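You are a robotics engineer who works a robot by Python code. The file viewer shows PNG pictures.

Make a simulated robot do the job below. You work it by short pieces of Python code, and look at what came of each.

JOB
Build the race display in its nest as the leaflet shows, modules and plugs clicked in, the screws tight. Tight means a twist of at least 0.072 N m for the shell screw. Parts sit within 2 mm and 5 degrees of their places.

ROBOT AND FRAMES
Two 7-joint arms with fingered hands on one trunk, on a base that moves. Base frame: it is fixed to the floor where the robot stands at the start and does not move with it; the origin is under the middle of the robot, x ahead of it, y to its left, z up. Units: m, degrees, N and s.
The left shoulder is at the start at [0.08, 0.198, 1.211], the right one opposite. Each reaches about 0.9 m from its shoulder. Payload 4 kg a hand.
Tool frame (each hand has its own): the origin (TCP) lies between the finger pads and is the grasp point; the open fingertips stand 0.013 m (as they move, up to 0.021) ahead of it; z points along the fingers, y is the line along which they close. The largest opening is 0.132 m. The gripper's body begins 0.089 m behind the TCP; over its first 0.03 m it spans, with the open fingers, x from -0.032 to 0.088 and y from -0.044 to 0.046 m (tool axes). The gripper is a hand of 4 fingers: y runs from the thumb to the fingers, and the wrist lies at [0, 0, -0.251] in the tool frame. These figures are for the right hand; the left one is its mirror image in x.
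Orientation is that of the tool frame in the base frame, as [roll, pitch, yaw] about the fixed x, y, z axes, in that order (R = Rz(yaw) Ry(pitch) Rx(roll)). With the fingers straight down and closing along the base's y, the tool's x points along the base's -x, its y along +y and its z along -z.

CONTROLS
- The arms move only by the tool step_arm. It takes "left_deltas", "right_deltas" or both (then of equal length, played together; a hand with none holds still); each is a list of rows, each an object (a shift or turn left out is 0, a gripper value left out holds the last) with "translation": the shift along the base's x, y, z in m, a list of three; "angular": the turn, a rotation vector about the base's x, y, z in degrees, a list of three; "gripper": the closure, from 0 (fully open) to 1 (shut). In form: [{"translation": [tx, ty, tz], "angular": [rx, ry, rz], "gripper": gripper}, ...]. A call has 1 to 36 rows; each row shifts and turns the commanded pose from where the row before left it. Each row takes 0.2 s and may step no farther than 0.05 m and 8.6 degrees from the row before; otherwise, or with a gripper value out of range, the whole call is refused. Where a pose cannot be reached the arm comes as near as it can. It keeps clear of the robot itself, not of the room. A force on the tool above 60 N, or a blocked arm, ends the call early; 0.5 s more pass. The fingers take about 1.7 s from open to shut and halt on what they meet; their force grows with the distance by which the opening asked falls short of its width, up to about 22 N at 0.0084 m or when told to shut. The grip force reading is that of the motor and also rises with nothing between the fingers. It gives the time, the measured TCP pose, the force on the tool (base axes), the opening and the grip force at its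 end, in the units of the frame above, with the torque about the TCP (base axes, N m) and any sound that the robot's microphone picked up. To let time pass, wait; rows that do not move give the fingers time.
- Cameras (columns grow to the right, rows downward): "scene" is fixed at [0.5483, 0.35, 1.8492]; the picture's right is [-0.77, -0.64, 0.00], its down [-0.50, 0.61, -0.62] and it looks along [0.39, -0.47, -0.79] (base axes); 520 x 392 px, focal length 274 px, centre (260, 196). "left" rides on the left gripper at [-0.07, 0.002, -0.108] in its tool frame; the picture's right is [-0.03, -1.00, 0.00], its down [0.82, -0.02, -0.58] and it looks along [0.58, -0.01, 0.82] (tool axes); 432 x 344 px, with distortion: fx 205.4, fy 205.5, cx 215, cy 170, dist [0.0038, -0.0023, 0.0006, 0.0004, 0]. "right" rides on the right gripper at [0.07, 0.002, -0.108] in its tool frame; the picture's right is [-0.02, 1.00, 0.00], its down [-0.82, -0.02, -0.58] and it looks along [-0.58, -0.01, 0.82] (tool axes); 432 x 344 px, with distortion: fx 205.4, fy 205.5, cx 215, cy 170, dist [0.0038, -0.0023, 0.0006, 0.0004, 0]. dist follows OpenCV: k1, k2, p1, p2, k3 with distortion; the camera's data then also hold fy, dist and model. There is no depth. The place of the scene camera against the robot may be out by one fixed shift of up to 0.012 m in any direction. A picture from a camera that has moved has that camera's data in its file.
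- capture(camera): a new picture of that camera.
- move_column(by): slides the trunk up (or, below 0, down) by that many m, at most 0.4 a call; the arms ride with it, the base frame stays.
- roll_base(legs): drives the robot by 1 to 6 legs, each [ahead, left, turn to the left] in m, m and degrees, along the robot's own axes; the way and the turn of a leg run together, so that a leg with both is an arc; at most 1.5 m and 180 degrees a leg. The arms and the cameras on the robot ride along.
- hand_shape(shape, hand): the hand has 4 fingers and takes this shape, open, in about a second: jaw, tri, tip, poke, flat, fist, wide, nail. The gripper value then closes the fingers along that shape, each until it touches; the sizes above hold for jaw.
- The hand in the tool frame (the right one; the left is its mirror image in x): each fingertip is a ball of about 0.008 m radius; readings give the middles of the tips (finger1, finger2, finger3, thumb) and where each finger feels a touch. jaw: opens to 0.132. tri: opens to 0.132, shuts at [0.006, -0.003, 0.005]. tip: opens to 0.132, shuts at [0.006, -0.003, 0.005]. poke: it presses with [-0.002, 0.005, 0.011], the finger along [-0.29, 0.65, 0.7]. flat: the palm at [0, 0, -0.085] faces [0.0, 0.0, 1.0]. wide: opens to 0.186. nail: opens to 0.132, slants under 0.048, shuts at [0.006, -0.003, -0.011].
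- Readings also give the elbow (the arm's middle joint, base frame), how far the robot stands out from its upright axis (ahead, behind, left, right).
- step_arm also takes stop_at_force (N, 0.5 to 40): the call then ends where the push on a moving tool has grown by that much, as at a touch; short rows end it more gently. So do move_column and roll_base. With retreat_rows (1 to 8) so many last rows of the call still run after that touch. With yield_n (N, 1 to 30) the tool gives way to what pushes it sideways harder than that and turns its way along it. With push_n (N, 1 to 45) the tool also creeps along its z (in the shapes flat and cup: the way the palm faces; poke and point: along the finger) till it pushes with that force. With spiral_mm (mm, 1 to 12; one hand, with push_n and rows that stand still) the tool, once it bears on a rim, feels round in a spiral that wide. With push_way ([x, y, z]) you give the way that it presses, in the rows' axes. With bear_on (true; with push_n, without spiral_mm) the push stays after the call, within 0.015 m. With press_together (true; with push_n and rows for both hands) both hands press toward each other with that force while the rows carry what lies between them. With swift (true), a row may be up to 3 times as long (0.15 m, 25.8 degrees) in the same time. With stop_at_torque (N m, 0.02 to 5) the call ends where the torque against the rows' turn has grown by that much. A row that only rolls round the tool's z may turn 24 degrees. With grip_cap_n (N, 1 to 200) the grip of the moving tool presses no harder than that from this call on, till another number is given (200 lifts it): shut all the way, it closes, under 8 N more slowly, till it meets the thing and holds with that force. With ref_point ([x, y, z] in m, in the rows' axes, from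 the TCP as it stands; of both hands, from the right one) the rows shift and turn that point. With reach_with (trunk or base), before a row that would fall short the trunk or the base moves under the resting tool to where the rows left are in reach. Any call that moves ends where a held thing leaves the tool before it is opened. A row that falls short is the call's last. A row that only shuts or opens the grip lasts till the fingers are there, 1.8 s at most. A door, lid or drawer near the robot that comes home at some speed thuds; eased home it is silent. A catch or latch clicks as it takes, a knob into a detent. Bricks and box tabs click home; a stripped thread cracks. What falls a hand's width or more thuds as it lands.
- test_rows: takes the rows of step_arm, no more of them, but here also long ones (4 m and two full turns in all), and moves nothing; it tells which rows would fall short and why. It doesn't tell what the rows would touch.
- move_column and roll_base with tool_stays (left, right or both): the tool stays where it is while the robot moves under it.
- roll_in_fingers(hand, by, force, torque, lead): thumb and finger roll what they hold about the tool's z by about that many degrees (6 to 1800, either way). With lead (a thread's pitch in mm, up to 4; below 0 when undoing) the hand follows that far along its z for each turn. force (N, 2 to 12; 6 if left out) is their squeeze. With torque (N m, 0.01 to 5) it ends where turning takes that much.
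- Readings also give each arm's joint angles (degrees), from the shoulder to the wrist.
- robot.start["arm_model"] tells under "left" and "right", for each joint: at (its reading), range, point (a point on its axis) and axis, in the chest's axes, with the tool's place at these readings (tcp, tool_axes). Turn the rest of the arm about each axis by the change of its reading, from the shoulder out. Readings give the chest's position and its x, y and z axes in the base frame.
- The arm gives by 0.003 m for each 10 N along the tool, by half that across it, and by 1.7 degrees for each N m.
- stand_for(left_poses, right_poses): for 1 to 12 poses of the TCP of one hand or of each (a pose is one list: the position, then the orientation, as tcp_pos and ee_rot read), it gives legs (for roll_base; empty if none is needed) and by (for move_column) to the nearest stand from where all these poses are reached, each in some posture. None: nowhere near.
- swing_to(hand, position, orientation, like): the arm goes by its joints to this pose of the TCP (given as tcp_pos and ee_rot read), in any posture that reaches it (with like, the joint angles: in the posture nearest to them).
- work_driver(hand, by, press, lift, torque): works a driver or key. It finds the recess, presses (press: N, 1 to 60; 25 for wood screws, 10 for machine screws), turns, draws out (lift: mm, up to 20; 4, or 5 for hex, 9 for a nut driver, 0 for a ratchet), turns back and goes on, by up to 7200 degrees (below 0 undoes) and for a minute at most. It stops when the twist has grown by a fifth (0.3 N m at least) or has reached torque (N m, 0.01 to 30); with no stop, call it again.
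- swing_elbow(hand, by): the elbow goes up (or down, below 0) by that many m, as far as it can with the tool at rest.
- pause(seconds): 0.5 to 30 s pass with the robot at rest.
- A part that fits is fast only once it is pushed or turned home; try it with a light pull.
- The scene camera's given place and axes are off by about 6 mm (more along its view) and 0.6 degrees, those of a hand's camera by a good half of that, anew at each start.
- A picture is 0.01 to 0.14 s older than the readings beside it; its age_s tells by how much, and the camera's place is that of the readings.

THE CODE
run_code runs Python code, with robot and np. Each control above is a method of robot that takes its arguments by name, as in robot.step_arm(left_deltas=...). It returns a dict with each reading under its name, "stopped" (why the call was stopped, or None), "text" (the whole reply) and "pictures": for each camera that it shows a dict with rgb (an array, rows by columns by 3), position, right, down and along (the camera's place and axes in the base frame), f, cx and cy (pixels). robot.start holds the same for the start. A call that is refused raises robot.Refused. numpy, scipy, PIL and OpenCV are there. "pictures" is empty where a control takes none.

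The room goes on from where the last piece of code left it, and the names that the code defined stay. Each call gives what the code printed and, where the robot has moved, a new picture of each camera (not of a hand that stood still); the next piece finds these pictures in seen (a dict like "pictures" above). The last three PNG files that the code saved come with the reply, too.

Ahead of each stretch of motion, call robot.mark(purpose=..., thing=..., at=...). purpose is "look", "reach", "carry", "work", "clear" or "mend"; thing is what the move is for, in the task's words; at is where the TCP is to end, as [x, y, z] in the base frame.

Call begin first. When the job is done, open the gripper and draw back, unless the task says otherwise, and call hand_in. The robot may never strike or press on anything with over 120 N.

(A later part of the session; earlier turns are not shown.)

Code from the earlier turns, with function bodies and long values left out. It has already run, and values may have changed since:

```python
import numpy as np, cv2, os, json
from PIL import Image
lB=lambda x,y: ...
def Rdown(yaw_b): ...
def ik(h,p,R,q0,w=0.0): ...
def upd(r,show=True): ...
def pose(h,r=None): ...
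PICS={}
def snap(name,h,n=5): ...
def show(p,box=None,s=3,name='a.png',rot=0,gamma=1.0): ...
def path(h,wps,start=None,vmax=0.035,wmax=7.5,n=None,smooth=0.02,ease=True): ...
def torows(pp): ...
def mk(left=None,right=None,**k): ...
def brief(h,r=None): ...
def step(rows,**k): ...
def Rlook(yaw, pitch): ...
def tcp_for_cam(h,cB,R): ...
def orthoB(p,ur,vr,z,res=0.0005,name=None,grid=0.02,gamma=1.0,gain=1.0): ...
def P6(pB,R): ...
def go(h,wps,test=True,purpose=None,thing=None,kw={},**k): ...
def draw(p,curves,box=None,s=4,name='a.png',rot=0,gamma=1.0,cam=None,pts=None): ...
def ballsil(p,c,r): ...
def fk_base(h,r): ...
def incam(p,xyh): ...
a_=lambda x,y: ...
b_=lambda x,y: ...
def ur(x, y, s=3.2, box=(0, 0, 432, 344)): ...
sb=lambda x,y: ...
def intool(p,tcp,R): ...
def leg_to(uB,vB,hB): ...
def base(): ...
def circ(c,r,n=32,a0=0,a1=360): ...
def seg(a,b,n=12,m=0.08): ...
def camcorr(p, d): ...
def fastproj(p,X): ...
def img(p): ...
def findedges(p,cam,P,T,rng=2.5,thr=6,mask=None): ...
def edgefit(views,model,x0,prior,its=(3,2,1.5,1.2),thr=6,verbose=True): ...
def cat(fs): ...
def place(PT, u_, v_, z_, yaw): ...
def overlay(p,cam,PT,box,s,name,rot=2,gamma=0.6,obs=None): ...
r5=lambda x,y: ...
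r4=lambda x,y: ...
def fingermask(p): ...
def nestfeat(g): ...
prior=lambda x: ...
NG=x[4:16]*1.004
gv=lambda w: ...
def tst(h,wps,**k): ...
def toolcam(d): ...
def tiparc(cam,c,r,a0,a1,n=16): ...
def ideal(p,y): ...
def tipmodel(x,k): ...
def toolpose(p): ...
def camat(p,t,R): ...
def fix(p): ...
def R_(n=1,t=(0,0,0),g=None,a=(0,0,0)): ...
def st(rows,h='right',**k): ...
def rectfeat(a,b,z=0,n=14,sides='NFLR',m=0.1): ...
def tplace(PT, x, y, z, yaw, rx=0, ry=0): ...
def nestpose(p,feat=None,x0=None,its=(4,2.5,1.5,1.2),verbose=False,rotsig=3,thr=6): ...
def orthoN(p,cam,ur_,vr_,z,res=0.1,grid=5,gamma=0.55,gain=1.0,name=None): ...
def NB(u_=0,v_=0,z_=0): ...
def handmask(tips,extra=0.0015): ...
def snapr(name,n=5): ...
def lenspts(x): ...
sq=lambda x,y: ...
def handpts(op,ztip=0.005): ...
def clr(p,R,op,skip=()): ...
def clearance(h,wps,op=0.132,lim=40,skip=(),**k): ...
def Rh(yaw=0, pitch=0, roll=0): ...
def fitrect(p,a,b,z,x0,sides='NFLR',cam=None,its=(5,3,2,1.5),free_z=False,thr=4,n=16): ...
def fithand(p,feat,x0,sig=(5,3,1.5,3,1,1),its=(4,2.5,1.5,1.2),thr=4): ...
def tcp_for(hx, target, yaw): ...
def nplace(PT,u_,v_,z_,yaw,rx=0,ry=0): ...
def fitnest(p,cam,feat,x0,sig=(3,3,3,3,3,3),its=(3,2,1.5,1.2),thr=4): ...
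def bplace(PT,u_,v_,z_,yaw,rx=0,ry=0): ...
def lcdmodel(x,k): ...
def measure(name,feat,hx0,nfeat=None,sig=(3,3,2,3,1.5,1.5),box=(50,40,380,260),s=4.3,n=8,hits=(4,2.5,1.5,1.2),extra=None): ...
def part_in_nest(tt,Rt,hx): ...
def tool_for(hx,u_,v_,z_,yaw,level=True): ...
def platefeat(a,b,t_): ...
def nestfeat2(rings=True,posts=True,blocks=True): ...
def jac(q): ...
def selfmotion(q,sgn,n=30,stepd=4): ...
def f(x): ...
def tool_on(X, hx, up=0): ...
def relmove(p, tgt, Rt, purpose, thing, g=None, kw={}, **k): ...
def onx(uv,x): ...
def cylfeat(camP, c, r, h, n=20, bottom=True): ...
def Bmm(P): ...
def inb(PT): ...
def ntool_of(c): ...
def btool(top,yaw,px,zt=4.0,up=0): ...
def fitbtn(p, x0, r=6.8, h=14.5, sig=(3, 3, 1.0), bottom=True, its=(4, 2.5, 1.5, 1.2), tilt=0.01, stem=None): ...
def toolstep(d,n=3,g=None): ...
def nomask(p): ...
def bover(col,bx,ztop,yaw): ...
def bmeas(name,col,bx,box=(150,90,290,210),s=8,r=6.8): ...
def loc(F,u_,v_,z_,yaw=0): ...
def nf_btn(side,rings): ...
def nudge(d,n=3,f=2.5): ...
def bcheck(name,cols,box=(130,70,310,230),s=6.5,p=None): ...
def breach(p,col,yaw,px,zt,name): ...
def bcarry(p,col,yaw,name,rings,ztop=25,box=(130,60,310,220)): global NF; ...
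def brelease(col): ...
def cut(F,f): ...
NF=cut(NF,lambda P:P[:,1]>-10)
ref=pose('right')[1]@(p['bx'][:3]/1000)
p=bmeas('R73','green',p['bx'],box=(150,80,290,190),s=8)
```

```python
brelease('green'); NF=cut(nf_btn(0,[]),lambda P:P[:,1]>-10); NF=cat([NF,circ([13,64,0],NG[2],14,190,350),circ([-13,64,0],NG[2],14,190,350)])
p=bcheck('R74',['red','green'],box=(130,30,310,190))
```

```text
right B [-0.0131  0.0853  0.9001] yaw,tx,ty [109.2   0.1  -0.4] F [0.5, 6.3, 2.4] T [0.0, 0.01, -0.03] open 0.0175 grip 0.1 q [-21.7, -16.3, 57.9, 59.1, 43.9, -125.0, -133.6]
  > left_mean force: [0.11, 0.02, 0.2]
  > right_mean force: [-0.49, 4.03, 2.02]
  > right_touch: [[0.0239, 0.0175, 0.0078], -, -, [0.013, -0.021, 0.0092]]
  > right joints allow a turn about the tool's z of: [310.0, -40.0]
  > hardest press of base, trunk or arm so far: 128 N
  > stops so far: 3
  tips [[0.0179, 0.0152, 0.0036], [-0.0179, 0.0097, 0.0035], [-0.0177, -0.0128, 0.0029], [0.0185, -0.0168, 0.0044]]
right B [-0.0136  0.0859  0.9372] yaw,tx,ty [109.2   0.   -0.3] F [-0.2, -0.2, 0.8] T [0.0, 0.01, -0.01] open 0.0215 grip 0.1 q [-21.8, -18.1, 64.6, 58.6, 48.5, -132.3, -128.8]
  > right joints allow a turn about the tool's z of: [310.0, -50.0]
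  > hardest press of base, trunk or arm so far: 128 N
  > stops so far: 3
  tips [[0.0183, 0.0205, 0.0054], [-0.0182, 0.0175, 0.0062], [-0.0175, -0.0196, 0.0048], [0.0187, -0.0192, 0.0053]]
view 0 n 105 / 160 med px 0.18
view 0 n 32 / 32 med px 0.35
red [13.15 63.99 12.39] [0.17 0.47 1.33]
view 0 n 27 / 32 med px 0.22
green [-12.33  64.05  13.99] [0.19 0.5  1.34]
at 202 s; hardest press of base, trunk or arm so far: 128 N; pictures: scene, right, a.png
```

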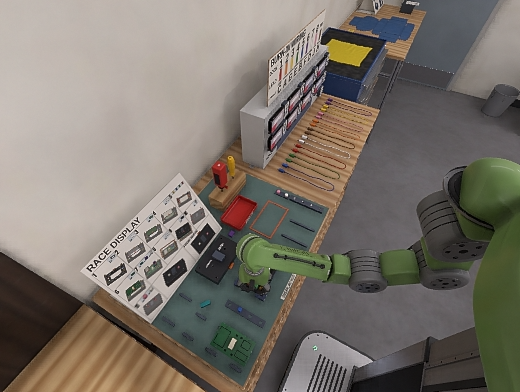

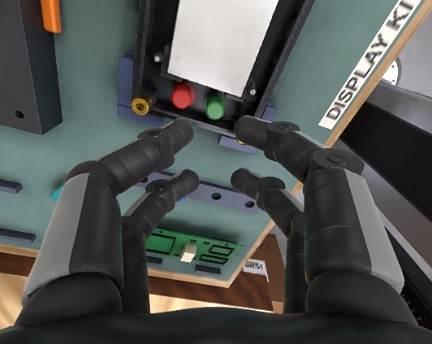

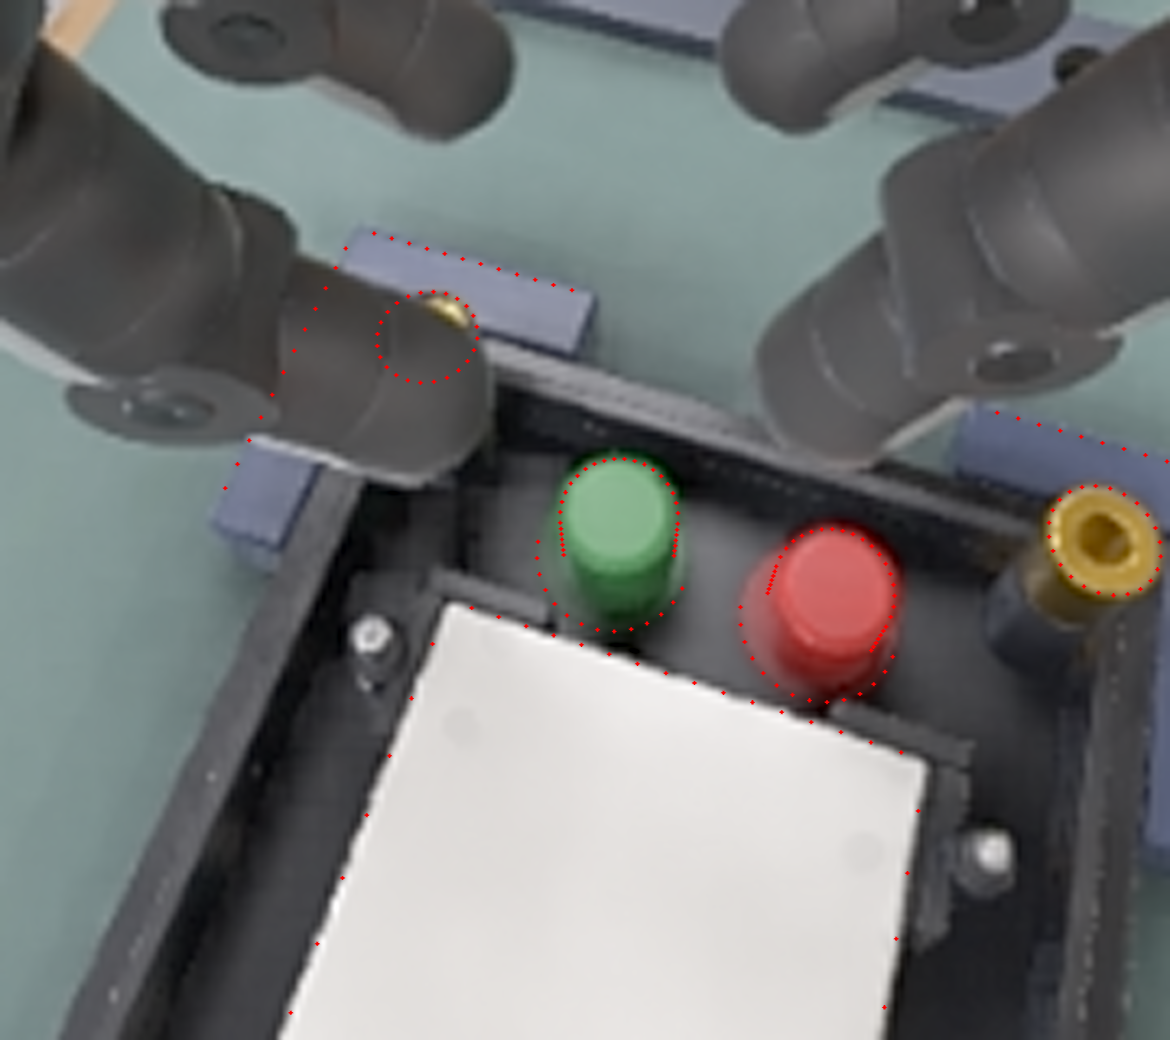

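```python
p=breach(PICS['R74'],'blue',109,-18,3.8,'R75')
```

```text
right B [0.0055 0.147  0.8915] yaw,tx,ty [109.2   0.1  -0.2] F [-0.6, 0.8, -0.1] T [-0.02, 0.02, 0.02] open 0.0216 grip 0.0 q [-28.4, -4.6, 52.4, 49.8, 41.0, -120.2, -129.7]
  > right joints allow a turn about the tool's z of: [310.0, -50.0]
  > hardest press of base, trunk or arm so far: 128 N
  > stops so far: 3
view 0 n 39 / 44 med px 0.22
[-19.2366  -0.6903   4.0264   0.      -0.    ] [0.5129 0.1109 0.6107 0.01   0.01  ]
at 203 s; hardest press of base, trunk or arm so far: 128 N; pictures: scene, right, a.png
```

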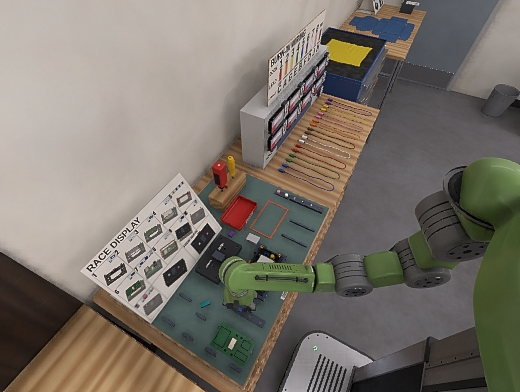

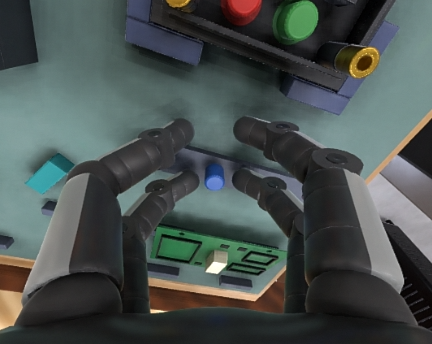

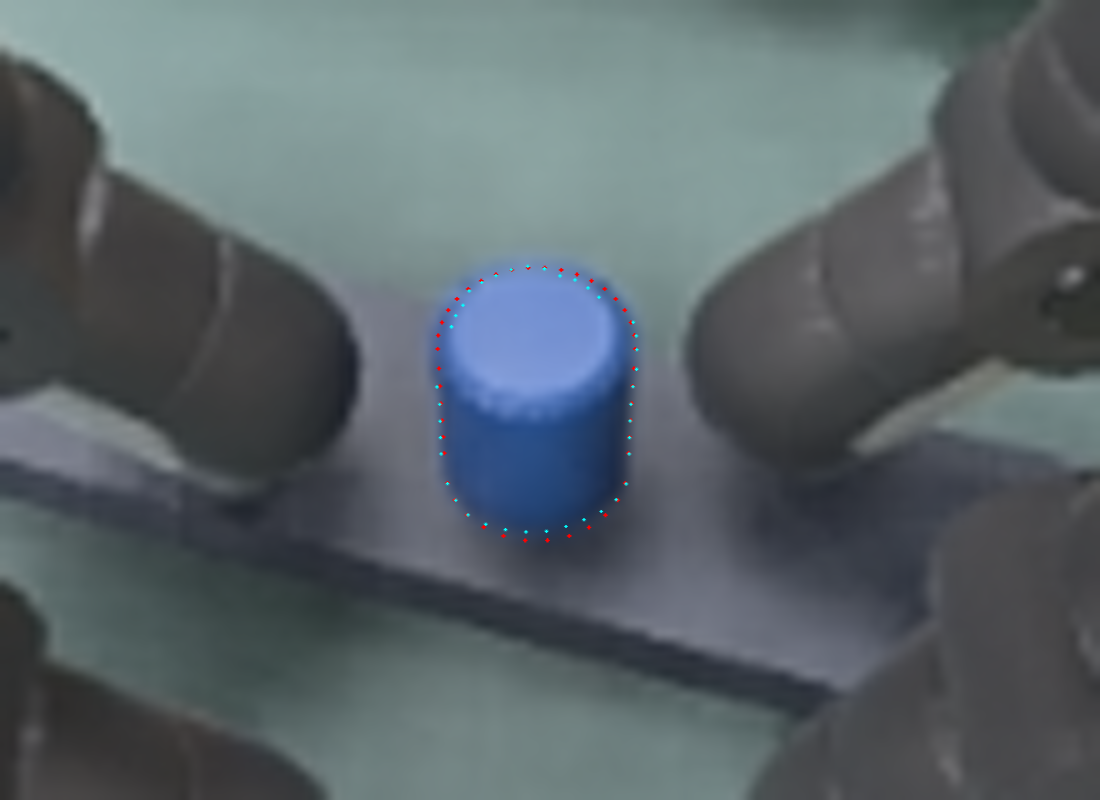

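```python
r=st(toolstep([-0.9,-0.3,0.3],n=1))
q=snapr('R75b',6); x,sd,PT,o=fitbtn(q,[-18.2,-0.3,3.6],sig=(3,3,0.4)); print(x); q['bx']=x
p=bcarry(q,'blue',109,'R76',['blue'],ztop=27,box=(110,100,320,290))
```

```text
right B [0.0054 0.1486 0.8927] yaw,tx,ty [109.2   0.1  -0.2] F [-0.1, -0.8, 0.1] T [0.0, 0.01, 0.03] open 0.0216 grip 0.0 q [-28.5, -4.5, 52.3, 49.8, 40.9, -120.2, -129.7]
  > right joints allow a turn about the tool's z of: [310.0, -50.0]
  > hardest press of base, trunk or arm so far: 128 N
  > stops so far: 3
  tips [[0.017, 0.0195, 0.0051], [-0.0188, 0.0195, 0.0038], [-0.0175, -0.0196, 0.0048], [0.018, -0.0182, 0.0057]]
view 0 n 40 / 44 med px 0.27
[-18.087    0.1297   3.5993   0.      -0.    ]
right B [0.0053 0.1487 0.8931] yaw,tx,ty [109.3   0.   -0.1] F [-0.3, 0.1, 1.5] T [0.06, 0.02, 0.0] open 0.0045 grip 0.1 q [-28.5, -4.5, 52.4, 49.7, 41.0, -120.2, -129.7]
  > left_mean force: [-0.17, 0.06, -0.14]
  > right_mean force: [-0.03, -0.22, 0.47]
  > right_touch: [-, [-0.0178, 0.0057, 0.0059], [-0.0189, -0.0074, 0.0056], -]
  > right joints allow a turn about the tool's z of: [310.0, -50.0]
  > hardest press of base, trunk or arm so far: 128 N
  > stops so far: 3
  tips [[0.0184, 0.0093, 0.0059], [-0.0178, 0.013, 0.0068], [-0.0169, -0.0126, 0.0065], [0.0186, -0.0098, 0.005]]
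view 0 n 33 / 44 med px 0.16
in hand [-17.91  -0.4    3.64   0.13  -0.03]
right B [ 0.0202 -0.0752  0.909 ] yaw,tx,ty [108.8   0.    0.2] F [-0.3, 0.0, 0.3] T [-0.01, 0.01, -0.01] open 0.0046 grip 0.0 q [1.6, -14.0, 56.5, 59.8, 45.8, -128.3, -154.5]
  > right_touch: [-, [-0.0183, 0.0076, 0.0066], [-0.0191, -0.0071, 0.0058], -]
  > right joints allow a turn about the tool's z of: [340.0, -20.0]
  > hardest press of base, trunk or arm so far: 128 N
  > stops so far: 3
view 0 n 30 / 44 med px 0.11
view 0 n 117 / 284 med px 0.25
in hand [-17.99  -0.21   3.65   0.75  -0.12] corr [ 0.1 -0.1  0.8  0.2 -2.   0.2] [0.41 0.25 0.5  2.04 2.36 1.49]
top [ 11.52 -63.85  28.32] foot [ 11.28 -63.9   12.32] err [-1.72  0.1 ]
at 209 s; hardest press of base, trunk or arm so far: 128 N; pictures: scene, right, a.png
```

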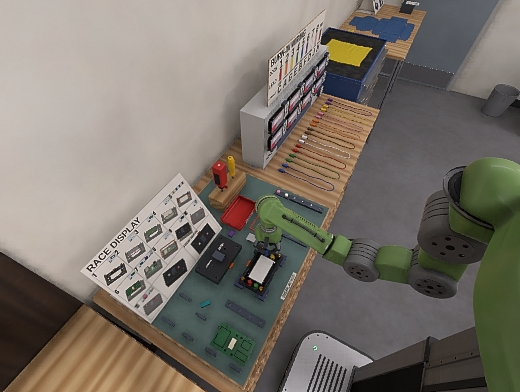

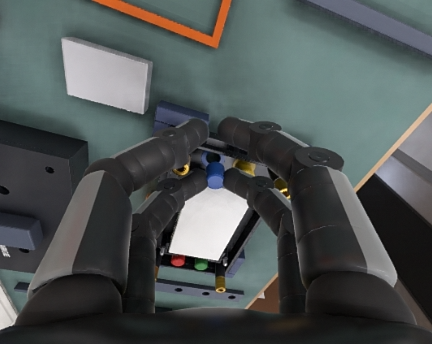

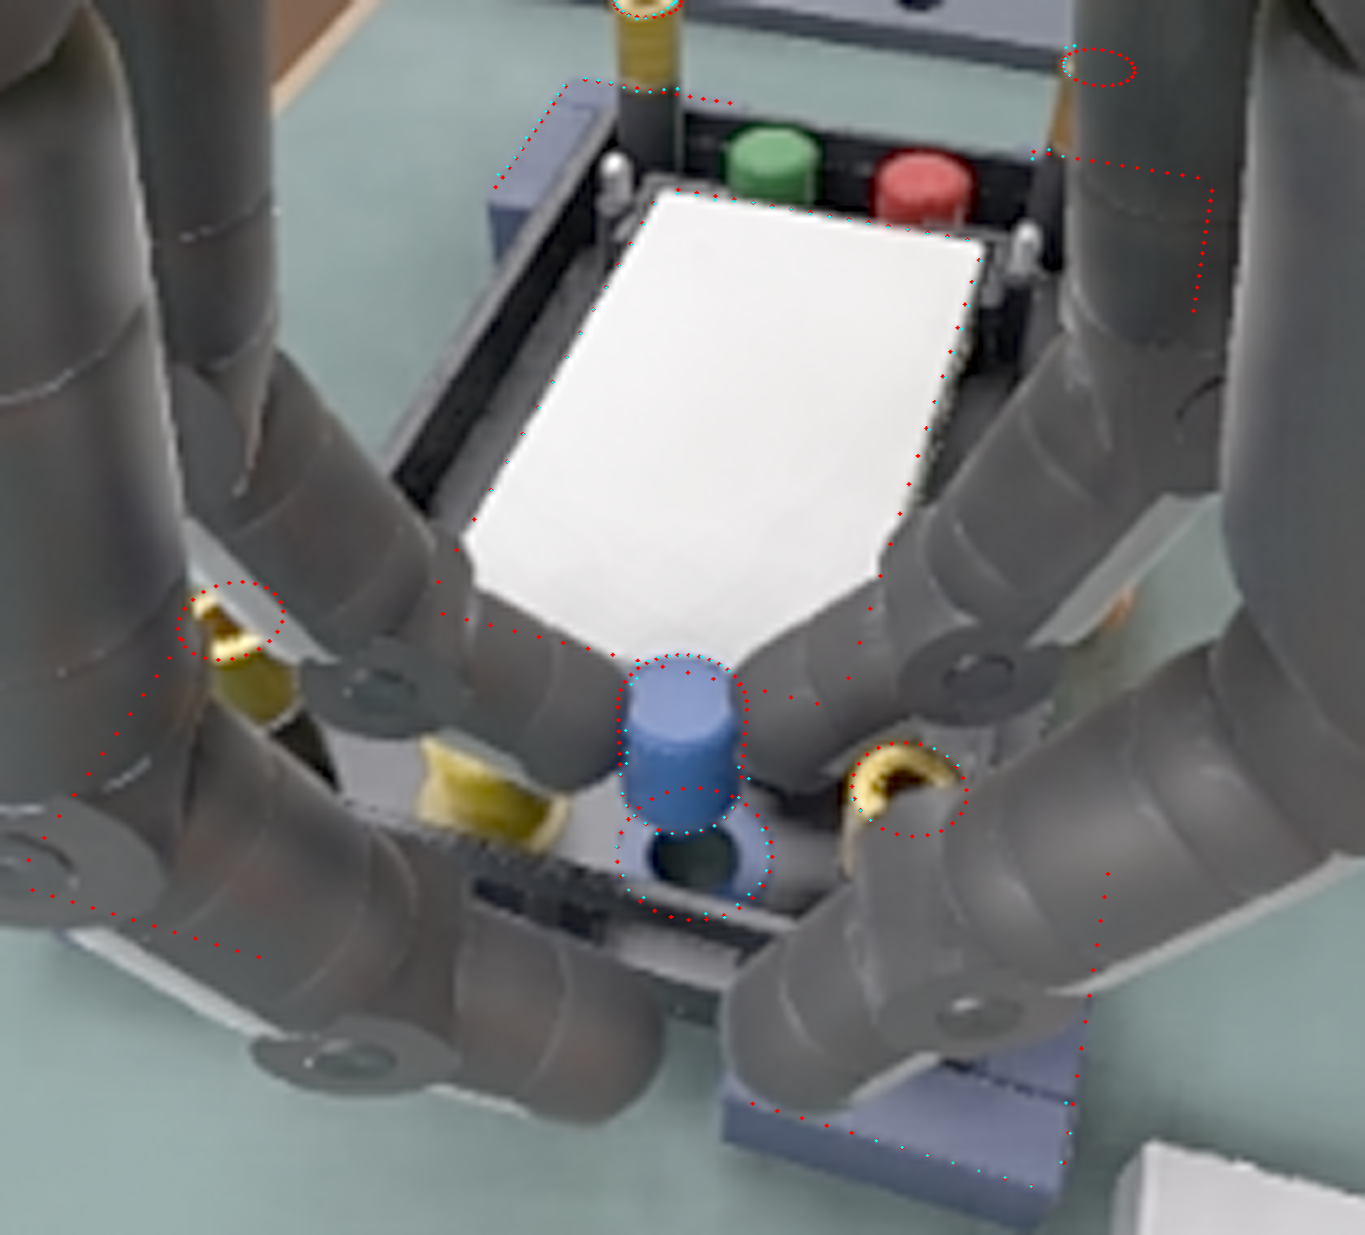

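```python
r=nudge([1.45,-0.1,-7.3])
p=bmeas('R77','blue',p['bx'],box=(150,110,290,230),s=8)
```

```text
right B [ 0.022  -0.0748  0.901 ] yaw,tx,ty [108.8   0.    0.2] F [0.4, -0.7, 0.3] T [0.03, -0.02, 0.0] open 0.0045 grip 0.0 q [1.6, -13.0, 55.0, 59.3, 44.8, -126.7, -155.5]
  > right_touch: [-, [-0.018, 0.0064, 0.0061], [-0.0187, -0.0077, 0.006], -]
  > right joints allow a turn about the tool's z of: [340.0, -20.0]
  > hardest press of base, trunk or arm so far: 128 N
  > stops so far: 3
  tips [[0.0181, 0.0101, 0.0047], [-0.0183, 0.0112, 0.0065], [-0.0183, -0.0121, 0.0057], [0.0186, -0.0098, 0.005]]
view 0 n 23 / 44 med px 0.21
view 0 n 115 / 284 med px 0.19
in hand [-17.86  -0.06   3.65  -0.01   0.21] corr [-0.5 -0.7  0.2  0.  -2.1 -1.6] [0.38 0.29 0.54 2.17 2.17 1.53]
top [ 13.47 -64.11  20.59] foot [ 13.46 -64.18   4.59] err [ 0.46 -0.18]
at 210 s; hardest press of base, trunk or arm so far: 128 N; pictures: scene, right, a.png
```

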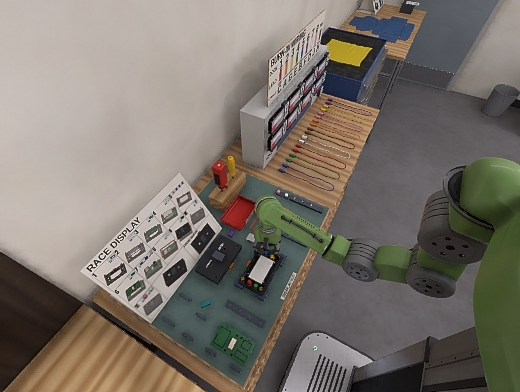

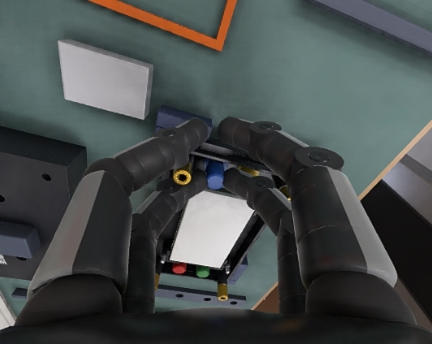

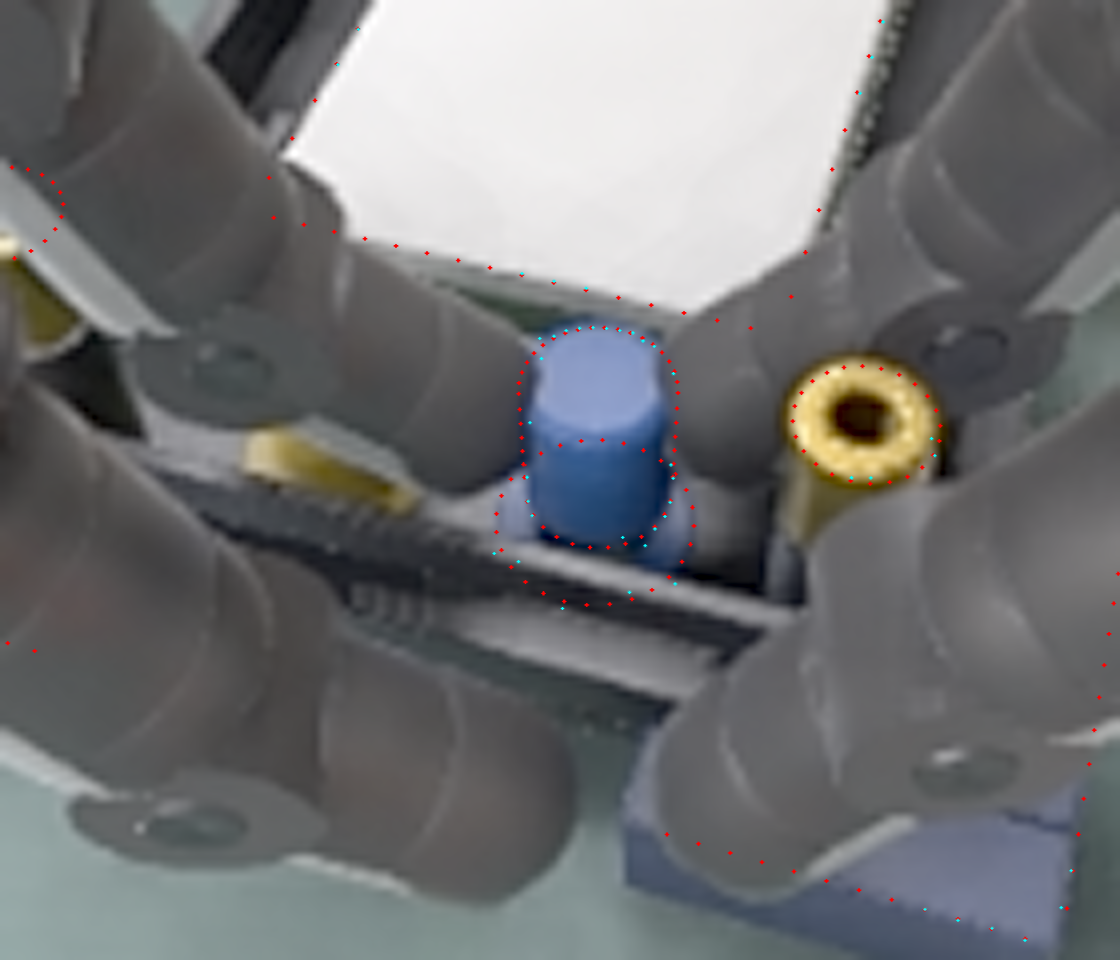

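```python
r=nudge([-0.35,0.1,-3.0],f=2.2)
p=bmeas('R78','blue',p['bx'],box=(150,110,290,230),s=8)
```

```text
right B [ 0.0228 -0.0776  0.8984] yaw,tx,ty [108.8   0.    0.2] F [-0.1, -0.6, 1.5] T [-0.01, 0.02, 0.05] open 0.0046 grip 0.1 q [1.7, -12.8, 54.5, 59.2, 44.5, -126.0, -156.0]
  > right_touch: [-, [-0.0177, 0.0073, 0.0058], [-0.0191, -0.0068, 0.0062], -]
  > right joints allow a turn about the tool's z of: [340.0, -20.0]
  > hardest press of base, trunk or arm so far: 128 N
  > stops so far: 3
  tips [[0.0181, 0.0101, 0.0047], [-0.0183, 0.0112, 0.0065], [-0.0183, -0.0121, 0.0057], [0.0186, -0.0098, 0.005]]
view 0 n 29 / 44 med px 0.48
view 0 n 107 / 284 med px 0.17
in hand [-17.9   -0.41   3.67   0.9   -0.02] corr [-0.5  0.6  0.1  0.8 -1.4 -1.3] [0.38 0.29 0.54 2.21 2.24 1.56]
top [ 13.83 -64.29  17.54] foot [ 13.56 -64.36   1.54] err [ 0.56 -0.36]
at 211 s; hardest press of base, trunk or arm so far: 128 N; pictures: scene, a.png
```

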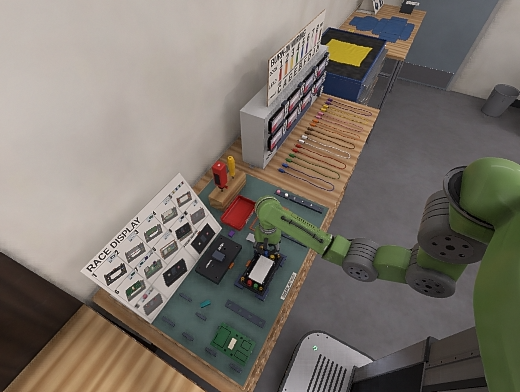

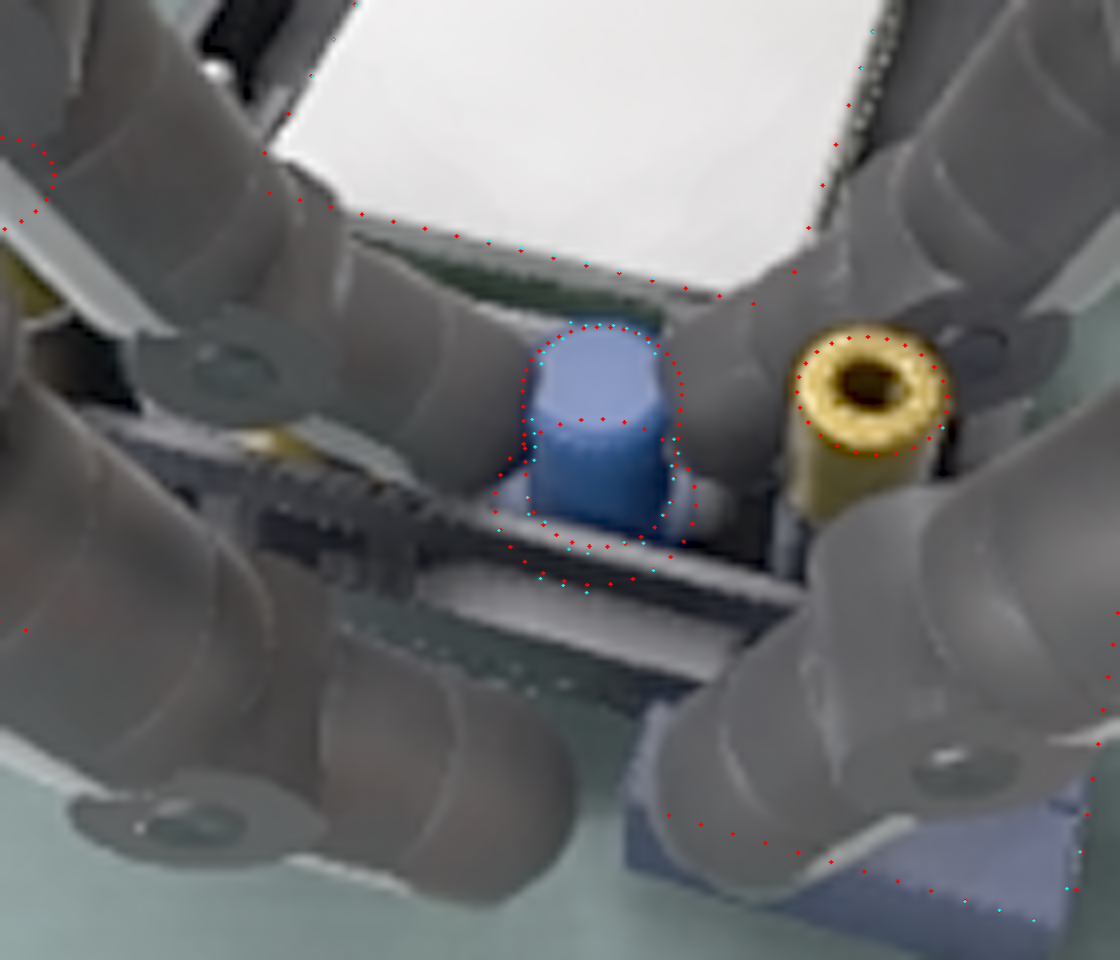

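```python
r=st(R_(2,(-0.0002,0.0001,-0.0006)),stop_at_force=2.2)
p=bmeas('R79','blue',p['bx'],box=(150,110,290,230),s=8)
if np.abs(p['err']).max()<0.7:
    brelease('blue'); NF=nf_btn(0,[]); p=bcheck('R80',['yellow','blue','red','green'],box=(130,100,310,280))
```

```text
STOPPED: stopped in row 2 (right hand): the force on the tool changed by as much as was asked; the commanded pose now lies on the row's line, as far along as the tool got
right B [ 0.0227 -0.0776  0.8982] yaw,tx,ty [108.8   0.    0.2] F [-0.6, -0.1, 0.4] T [0.01, -0.01, -0.02] open 0.0046 grip 0.3 q [1.7, -12.8, 54.5, 59.2, 44.5, -126.1, -155.9]
  > right_touch: [-, [-0.0177, 0.0073, 0.0056], [-0.0193, -0.0071, 0.0066], -]
  > right joints allow a turn about the tool's z of: [340.0, -20.0]
  > hardest press of base, trunk or arm so far: 128 N
  > stops so far: 3
  > stopped in row 2 (right hand): the force on the tool changed by as much as was asked; the commanded pose now lies on the row's line, as far along as the tool got
  tips [[0.0181, 0.0101, 0.0047], [-0.0183, 0.0112, 0.0065], [-0.0183, -0.0121, 0.0057], [0.0186, -0.0098, 0.005]]
view 0 n 32 / 44 med px 0.62
view 0 n 105 / 284 med px 0.18
in hand [-17.8   -0.82   3.7    2.13  -0.25] corr [-0.6  0.6 -0.   0.8 -0.9 -1.8] [0.38 0.3  0.58 2.26 2.35 1.71]
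top [ 14.05 -64.19  17.24] foot [ 13.42 -64.31   1.26] err [ 0.42 -0.31]
right B [ 0.0231 -0.0766  0.8993] yaw,tx,ty [108.8   0.    0.2] F [0.1, 0.1, 0.9] T [-0.02, 0.03, 0.02] open 0.0176 grip 0.0 q [1.7, -12.7, 54.4, 59.2, 44.4, -125.9, -156.0]
  > left_mean force: [0.03, -0.08, -0.02]
  > right_mean force: [-0.05, -0.21, 0.11]
  > right_touch: [-, [-0.0178, 0.0067, 0.0021], [-0.0188, -0.0068, 0.0028], -]
  > right joints allow a turn about the tool's z of: [340.0, -20.0]
  > hardest press of base, trunk or arm so far: 128 N
  > stops so far: 3
  tips [[0.0183, 0.0168, 0.0054], [-0.0179, 0.0116, 0.0021], [-0.0181, -0.0121, 0.0028], [0.0175, -0.0168, 0.0052]]
right B [ 0.0243 -0.0763  0.9357] yaw,tx,ty [108.8  -0.1   0.2] F [0.2, -0.2, -0.4] T [-0.01, 0.02, 0.02] open 0.021 grip 0.1 q [1.5, -14.7, 61.2, 58.9, 49.2, -133.5, -151.0]
  > right_touch: [-, [-0.0182, 0.0071, 0.0038], [-0.019, -0.0074, 0.0042], -]
  > right joints allow a turn about the tool's z of: [330.0, -30.0]
  > hardest press of base, trunk or arm so far: 128 N
  > stops so far: 3
  tips [[0.0188, 0.0188, 0.0055], [-0.0179, 0.0143, 0.0037], [-0.0183, -0.0143, 0.0037], [0.0182, -0.0193, 0.0052]]
view 0 n 131 / 256 med px 0.19
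view 0 n 23 / 32 med px 0.16
yellow [-12.84 -63.78  15.52] [0.32 0.49 0.85]
view 0 n 23 / 32 med px 0.38
blue [ 13.6  -63.81  14.75] [0.27 0.54 0.98]
view 0 n 31 / 32 med px 0.12
red [13.02 64.   14.29] [0.21 0.59 0.47]
view 0 n 31 / 32 med px 0.15
green [-12.77  64.08  14.55] [0.25 0.58 0.46]
at 215 s; hardest press of base, trunk or arm so far: 128 N; pictures: scene, right, a.png
```

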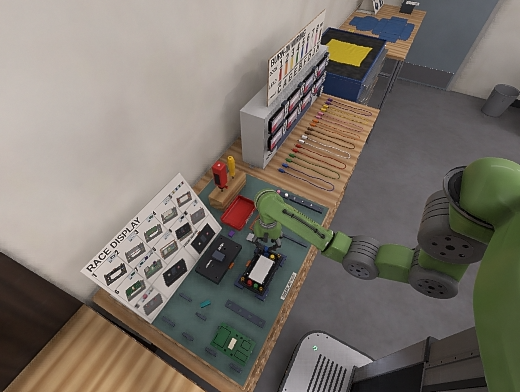

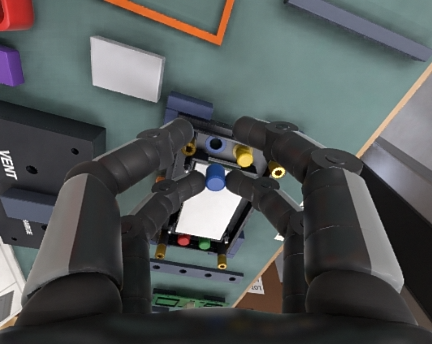

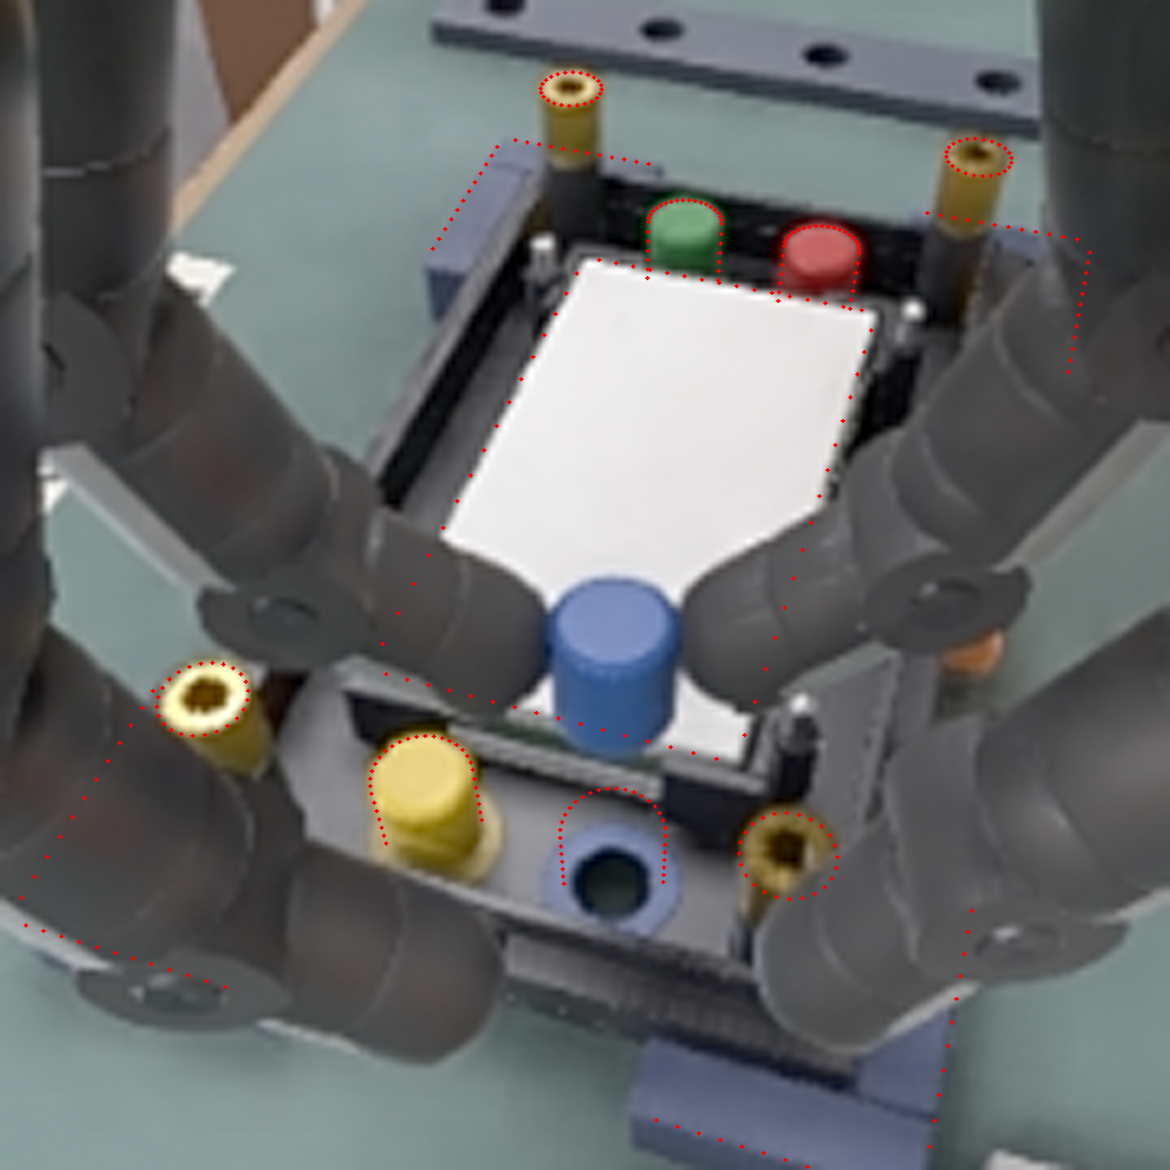

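```python
NF=nf_btn(0,['blue'])
p=bmeas('R81','blue',np.array([-18,-0.2,2.0,0,0]),box=(150,110,290,230),s=8)
robot.mark(purpose='mend',thing='blue button',at=[float(x) for x in pose('right')[0]+[0,0,-0.036]])
e=p['err']; dz=22-p['top'][2]
d=np.array([-e[0],-e[1],dz])/1000
r=st(R_(1,d*0.2)+R_(1,d*0.35)+R_(1,d*0.3)+R_(1,d*0.15))
p=bmeas('R82','blue',p['bx'],box=(150,110,290,230),s=8)
```

```text
view 0 n 34 / 44 med px 0.13
view 0 n 154 / 284 med px 0.22
in hand [-18.53   0.11   1.95   0.33   0.32] corr [-0.9  0.8 -0.8  1.8 -0.4  1.3] [0.39 0.28 0.52 2.18 2.12 1.29]
top [ 13.8  -62.6   55.84] foot [ 13.7  -62.71  39.85] err [0.7  1.29]
right B [ 0.0216 -0.077   0.9047] yaw,tx,ty [108.8   0.    0.2] F [0.9, 1.0, 1.6] T [-0.01, 0.03, -0.01] open 0.0224 grip 0.1 q [1.9, -13.2, 55.5, 59.2, 45.0, -127.0, -155.6]
  > right_touch: [-, [-0.0228, 0.0221, 0.0106], [-0.011, -0.0205, 0.0036], -]
  > right joints allow a turn about the tool's z of: [340.0, -20.0]
  > hardest press of base, trunk or arm so far: 128 N
  > stops so far: 3
  tips [[0.0188, 0.0188, 0.0055], [-0.0187, 0.0179, 0.005], [-0.0175, -0.0194, 0.0048], [0.0182, -0.0193, 0.0052]]
view 0 n 37 / 44 med px 0.56
view 0 n 133 / 284 med px 0.20
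in hand [-20.14  -0.07   1.8    1.04   0.14] corr [-0.5 -0.  -1.1 -0.4 -0.8 -1.8] [0.38 0.29 0.57 2.25 2.11 1.55]
top [ 12.12 -63.12  23.97] foot [ 11.81 -63.26   7.97] err [-1.19  0.74]
at 216 s; hardest press of base, trunk or arm so far: 128 N; pictures: scene, right, a.png
```

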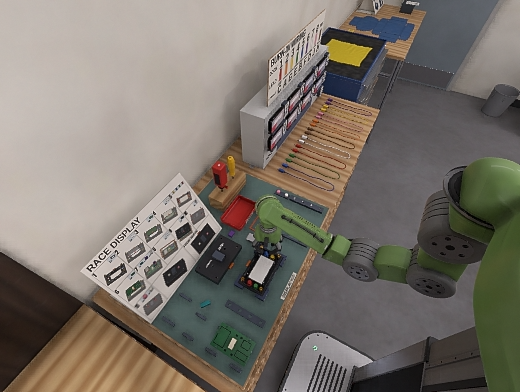

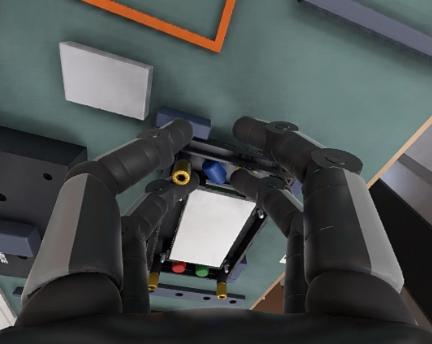

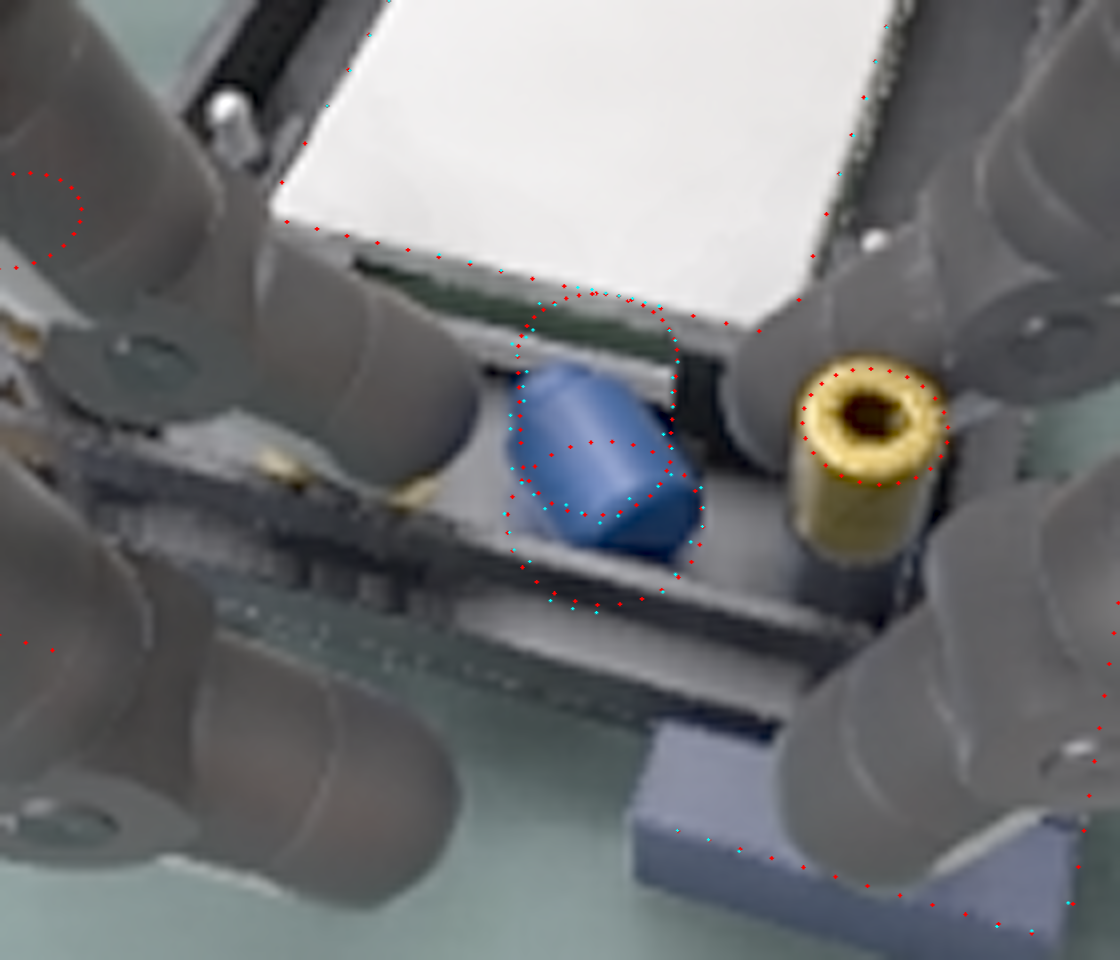

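```python
robot.mark(purpose='mend',thing='blue button',at=[float(x) for x in pose('right')[0]+[0,0,0.024]])
r=st(R_(1,(0,0,0.005))+R_(1,(0,0.004,0.012))+R_(1,(0,0.004,0.007)))
p=snapr('R83',10); NF=nf_btn(0,[])
c,xx,sd2,o,PT=nestpose(p,NF,verbose=True); p['ncam']=c; p['ntool']=ntool_of(c)
show(p,(165,110,285,200),10,'a.png',rot=2,gamma=0.6)
im=orthoN(p,c,(-45,45),(-90,-40),7,res=0.08,grid=5,gamma=0.55); Image.fromarray(np.ascontiguousarray(np.rot90(im,-1))).save('b.png')
```

```text
right B [ 0.0224 -0.0692  0.9254] yaw,tx,ty [108.8  -0.    0.1] F [0.3, -0.4, -0.3] T [0.0, 0.02, 0.0] open 0.0224 grip 0.2 q [0.7, -14.7, 59.7, 59.2, 47.8, -131.4, -151.6]
  > right joints allow a turn about the tool's z of: [330.0, -30.0]
  > hardest press of base, trunk or arm so far: 128 N
  > stops so far: 3
  tips [[0.0188, 0.0188, 0.0055], [-0.0178, 0.0194, 0.0056], [-0.0175, -0.0194, 0.0048], [0.0182, -0.0193, 0.0052]]
view 0 n 141 / 256 med px 0.25
at 217 s; hardest press of base, trunk or arm so far: 128 N; pictures: scene, right, a.png, b.png
```

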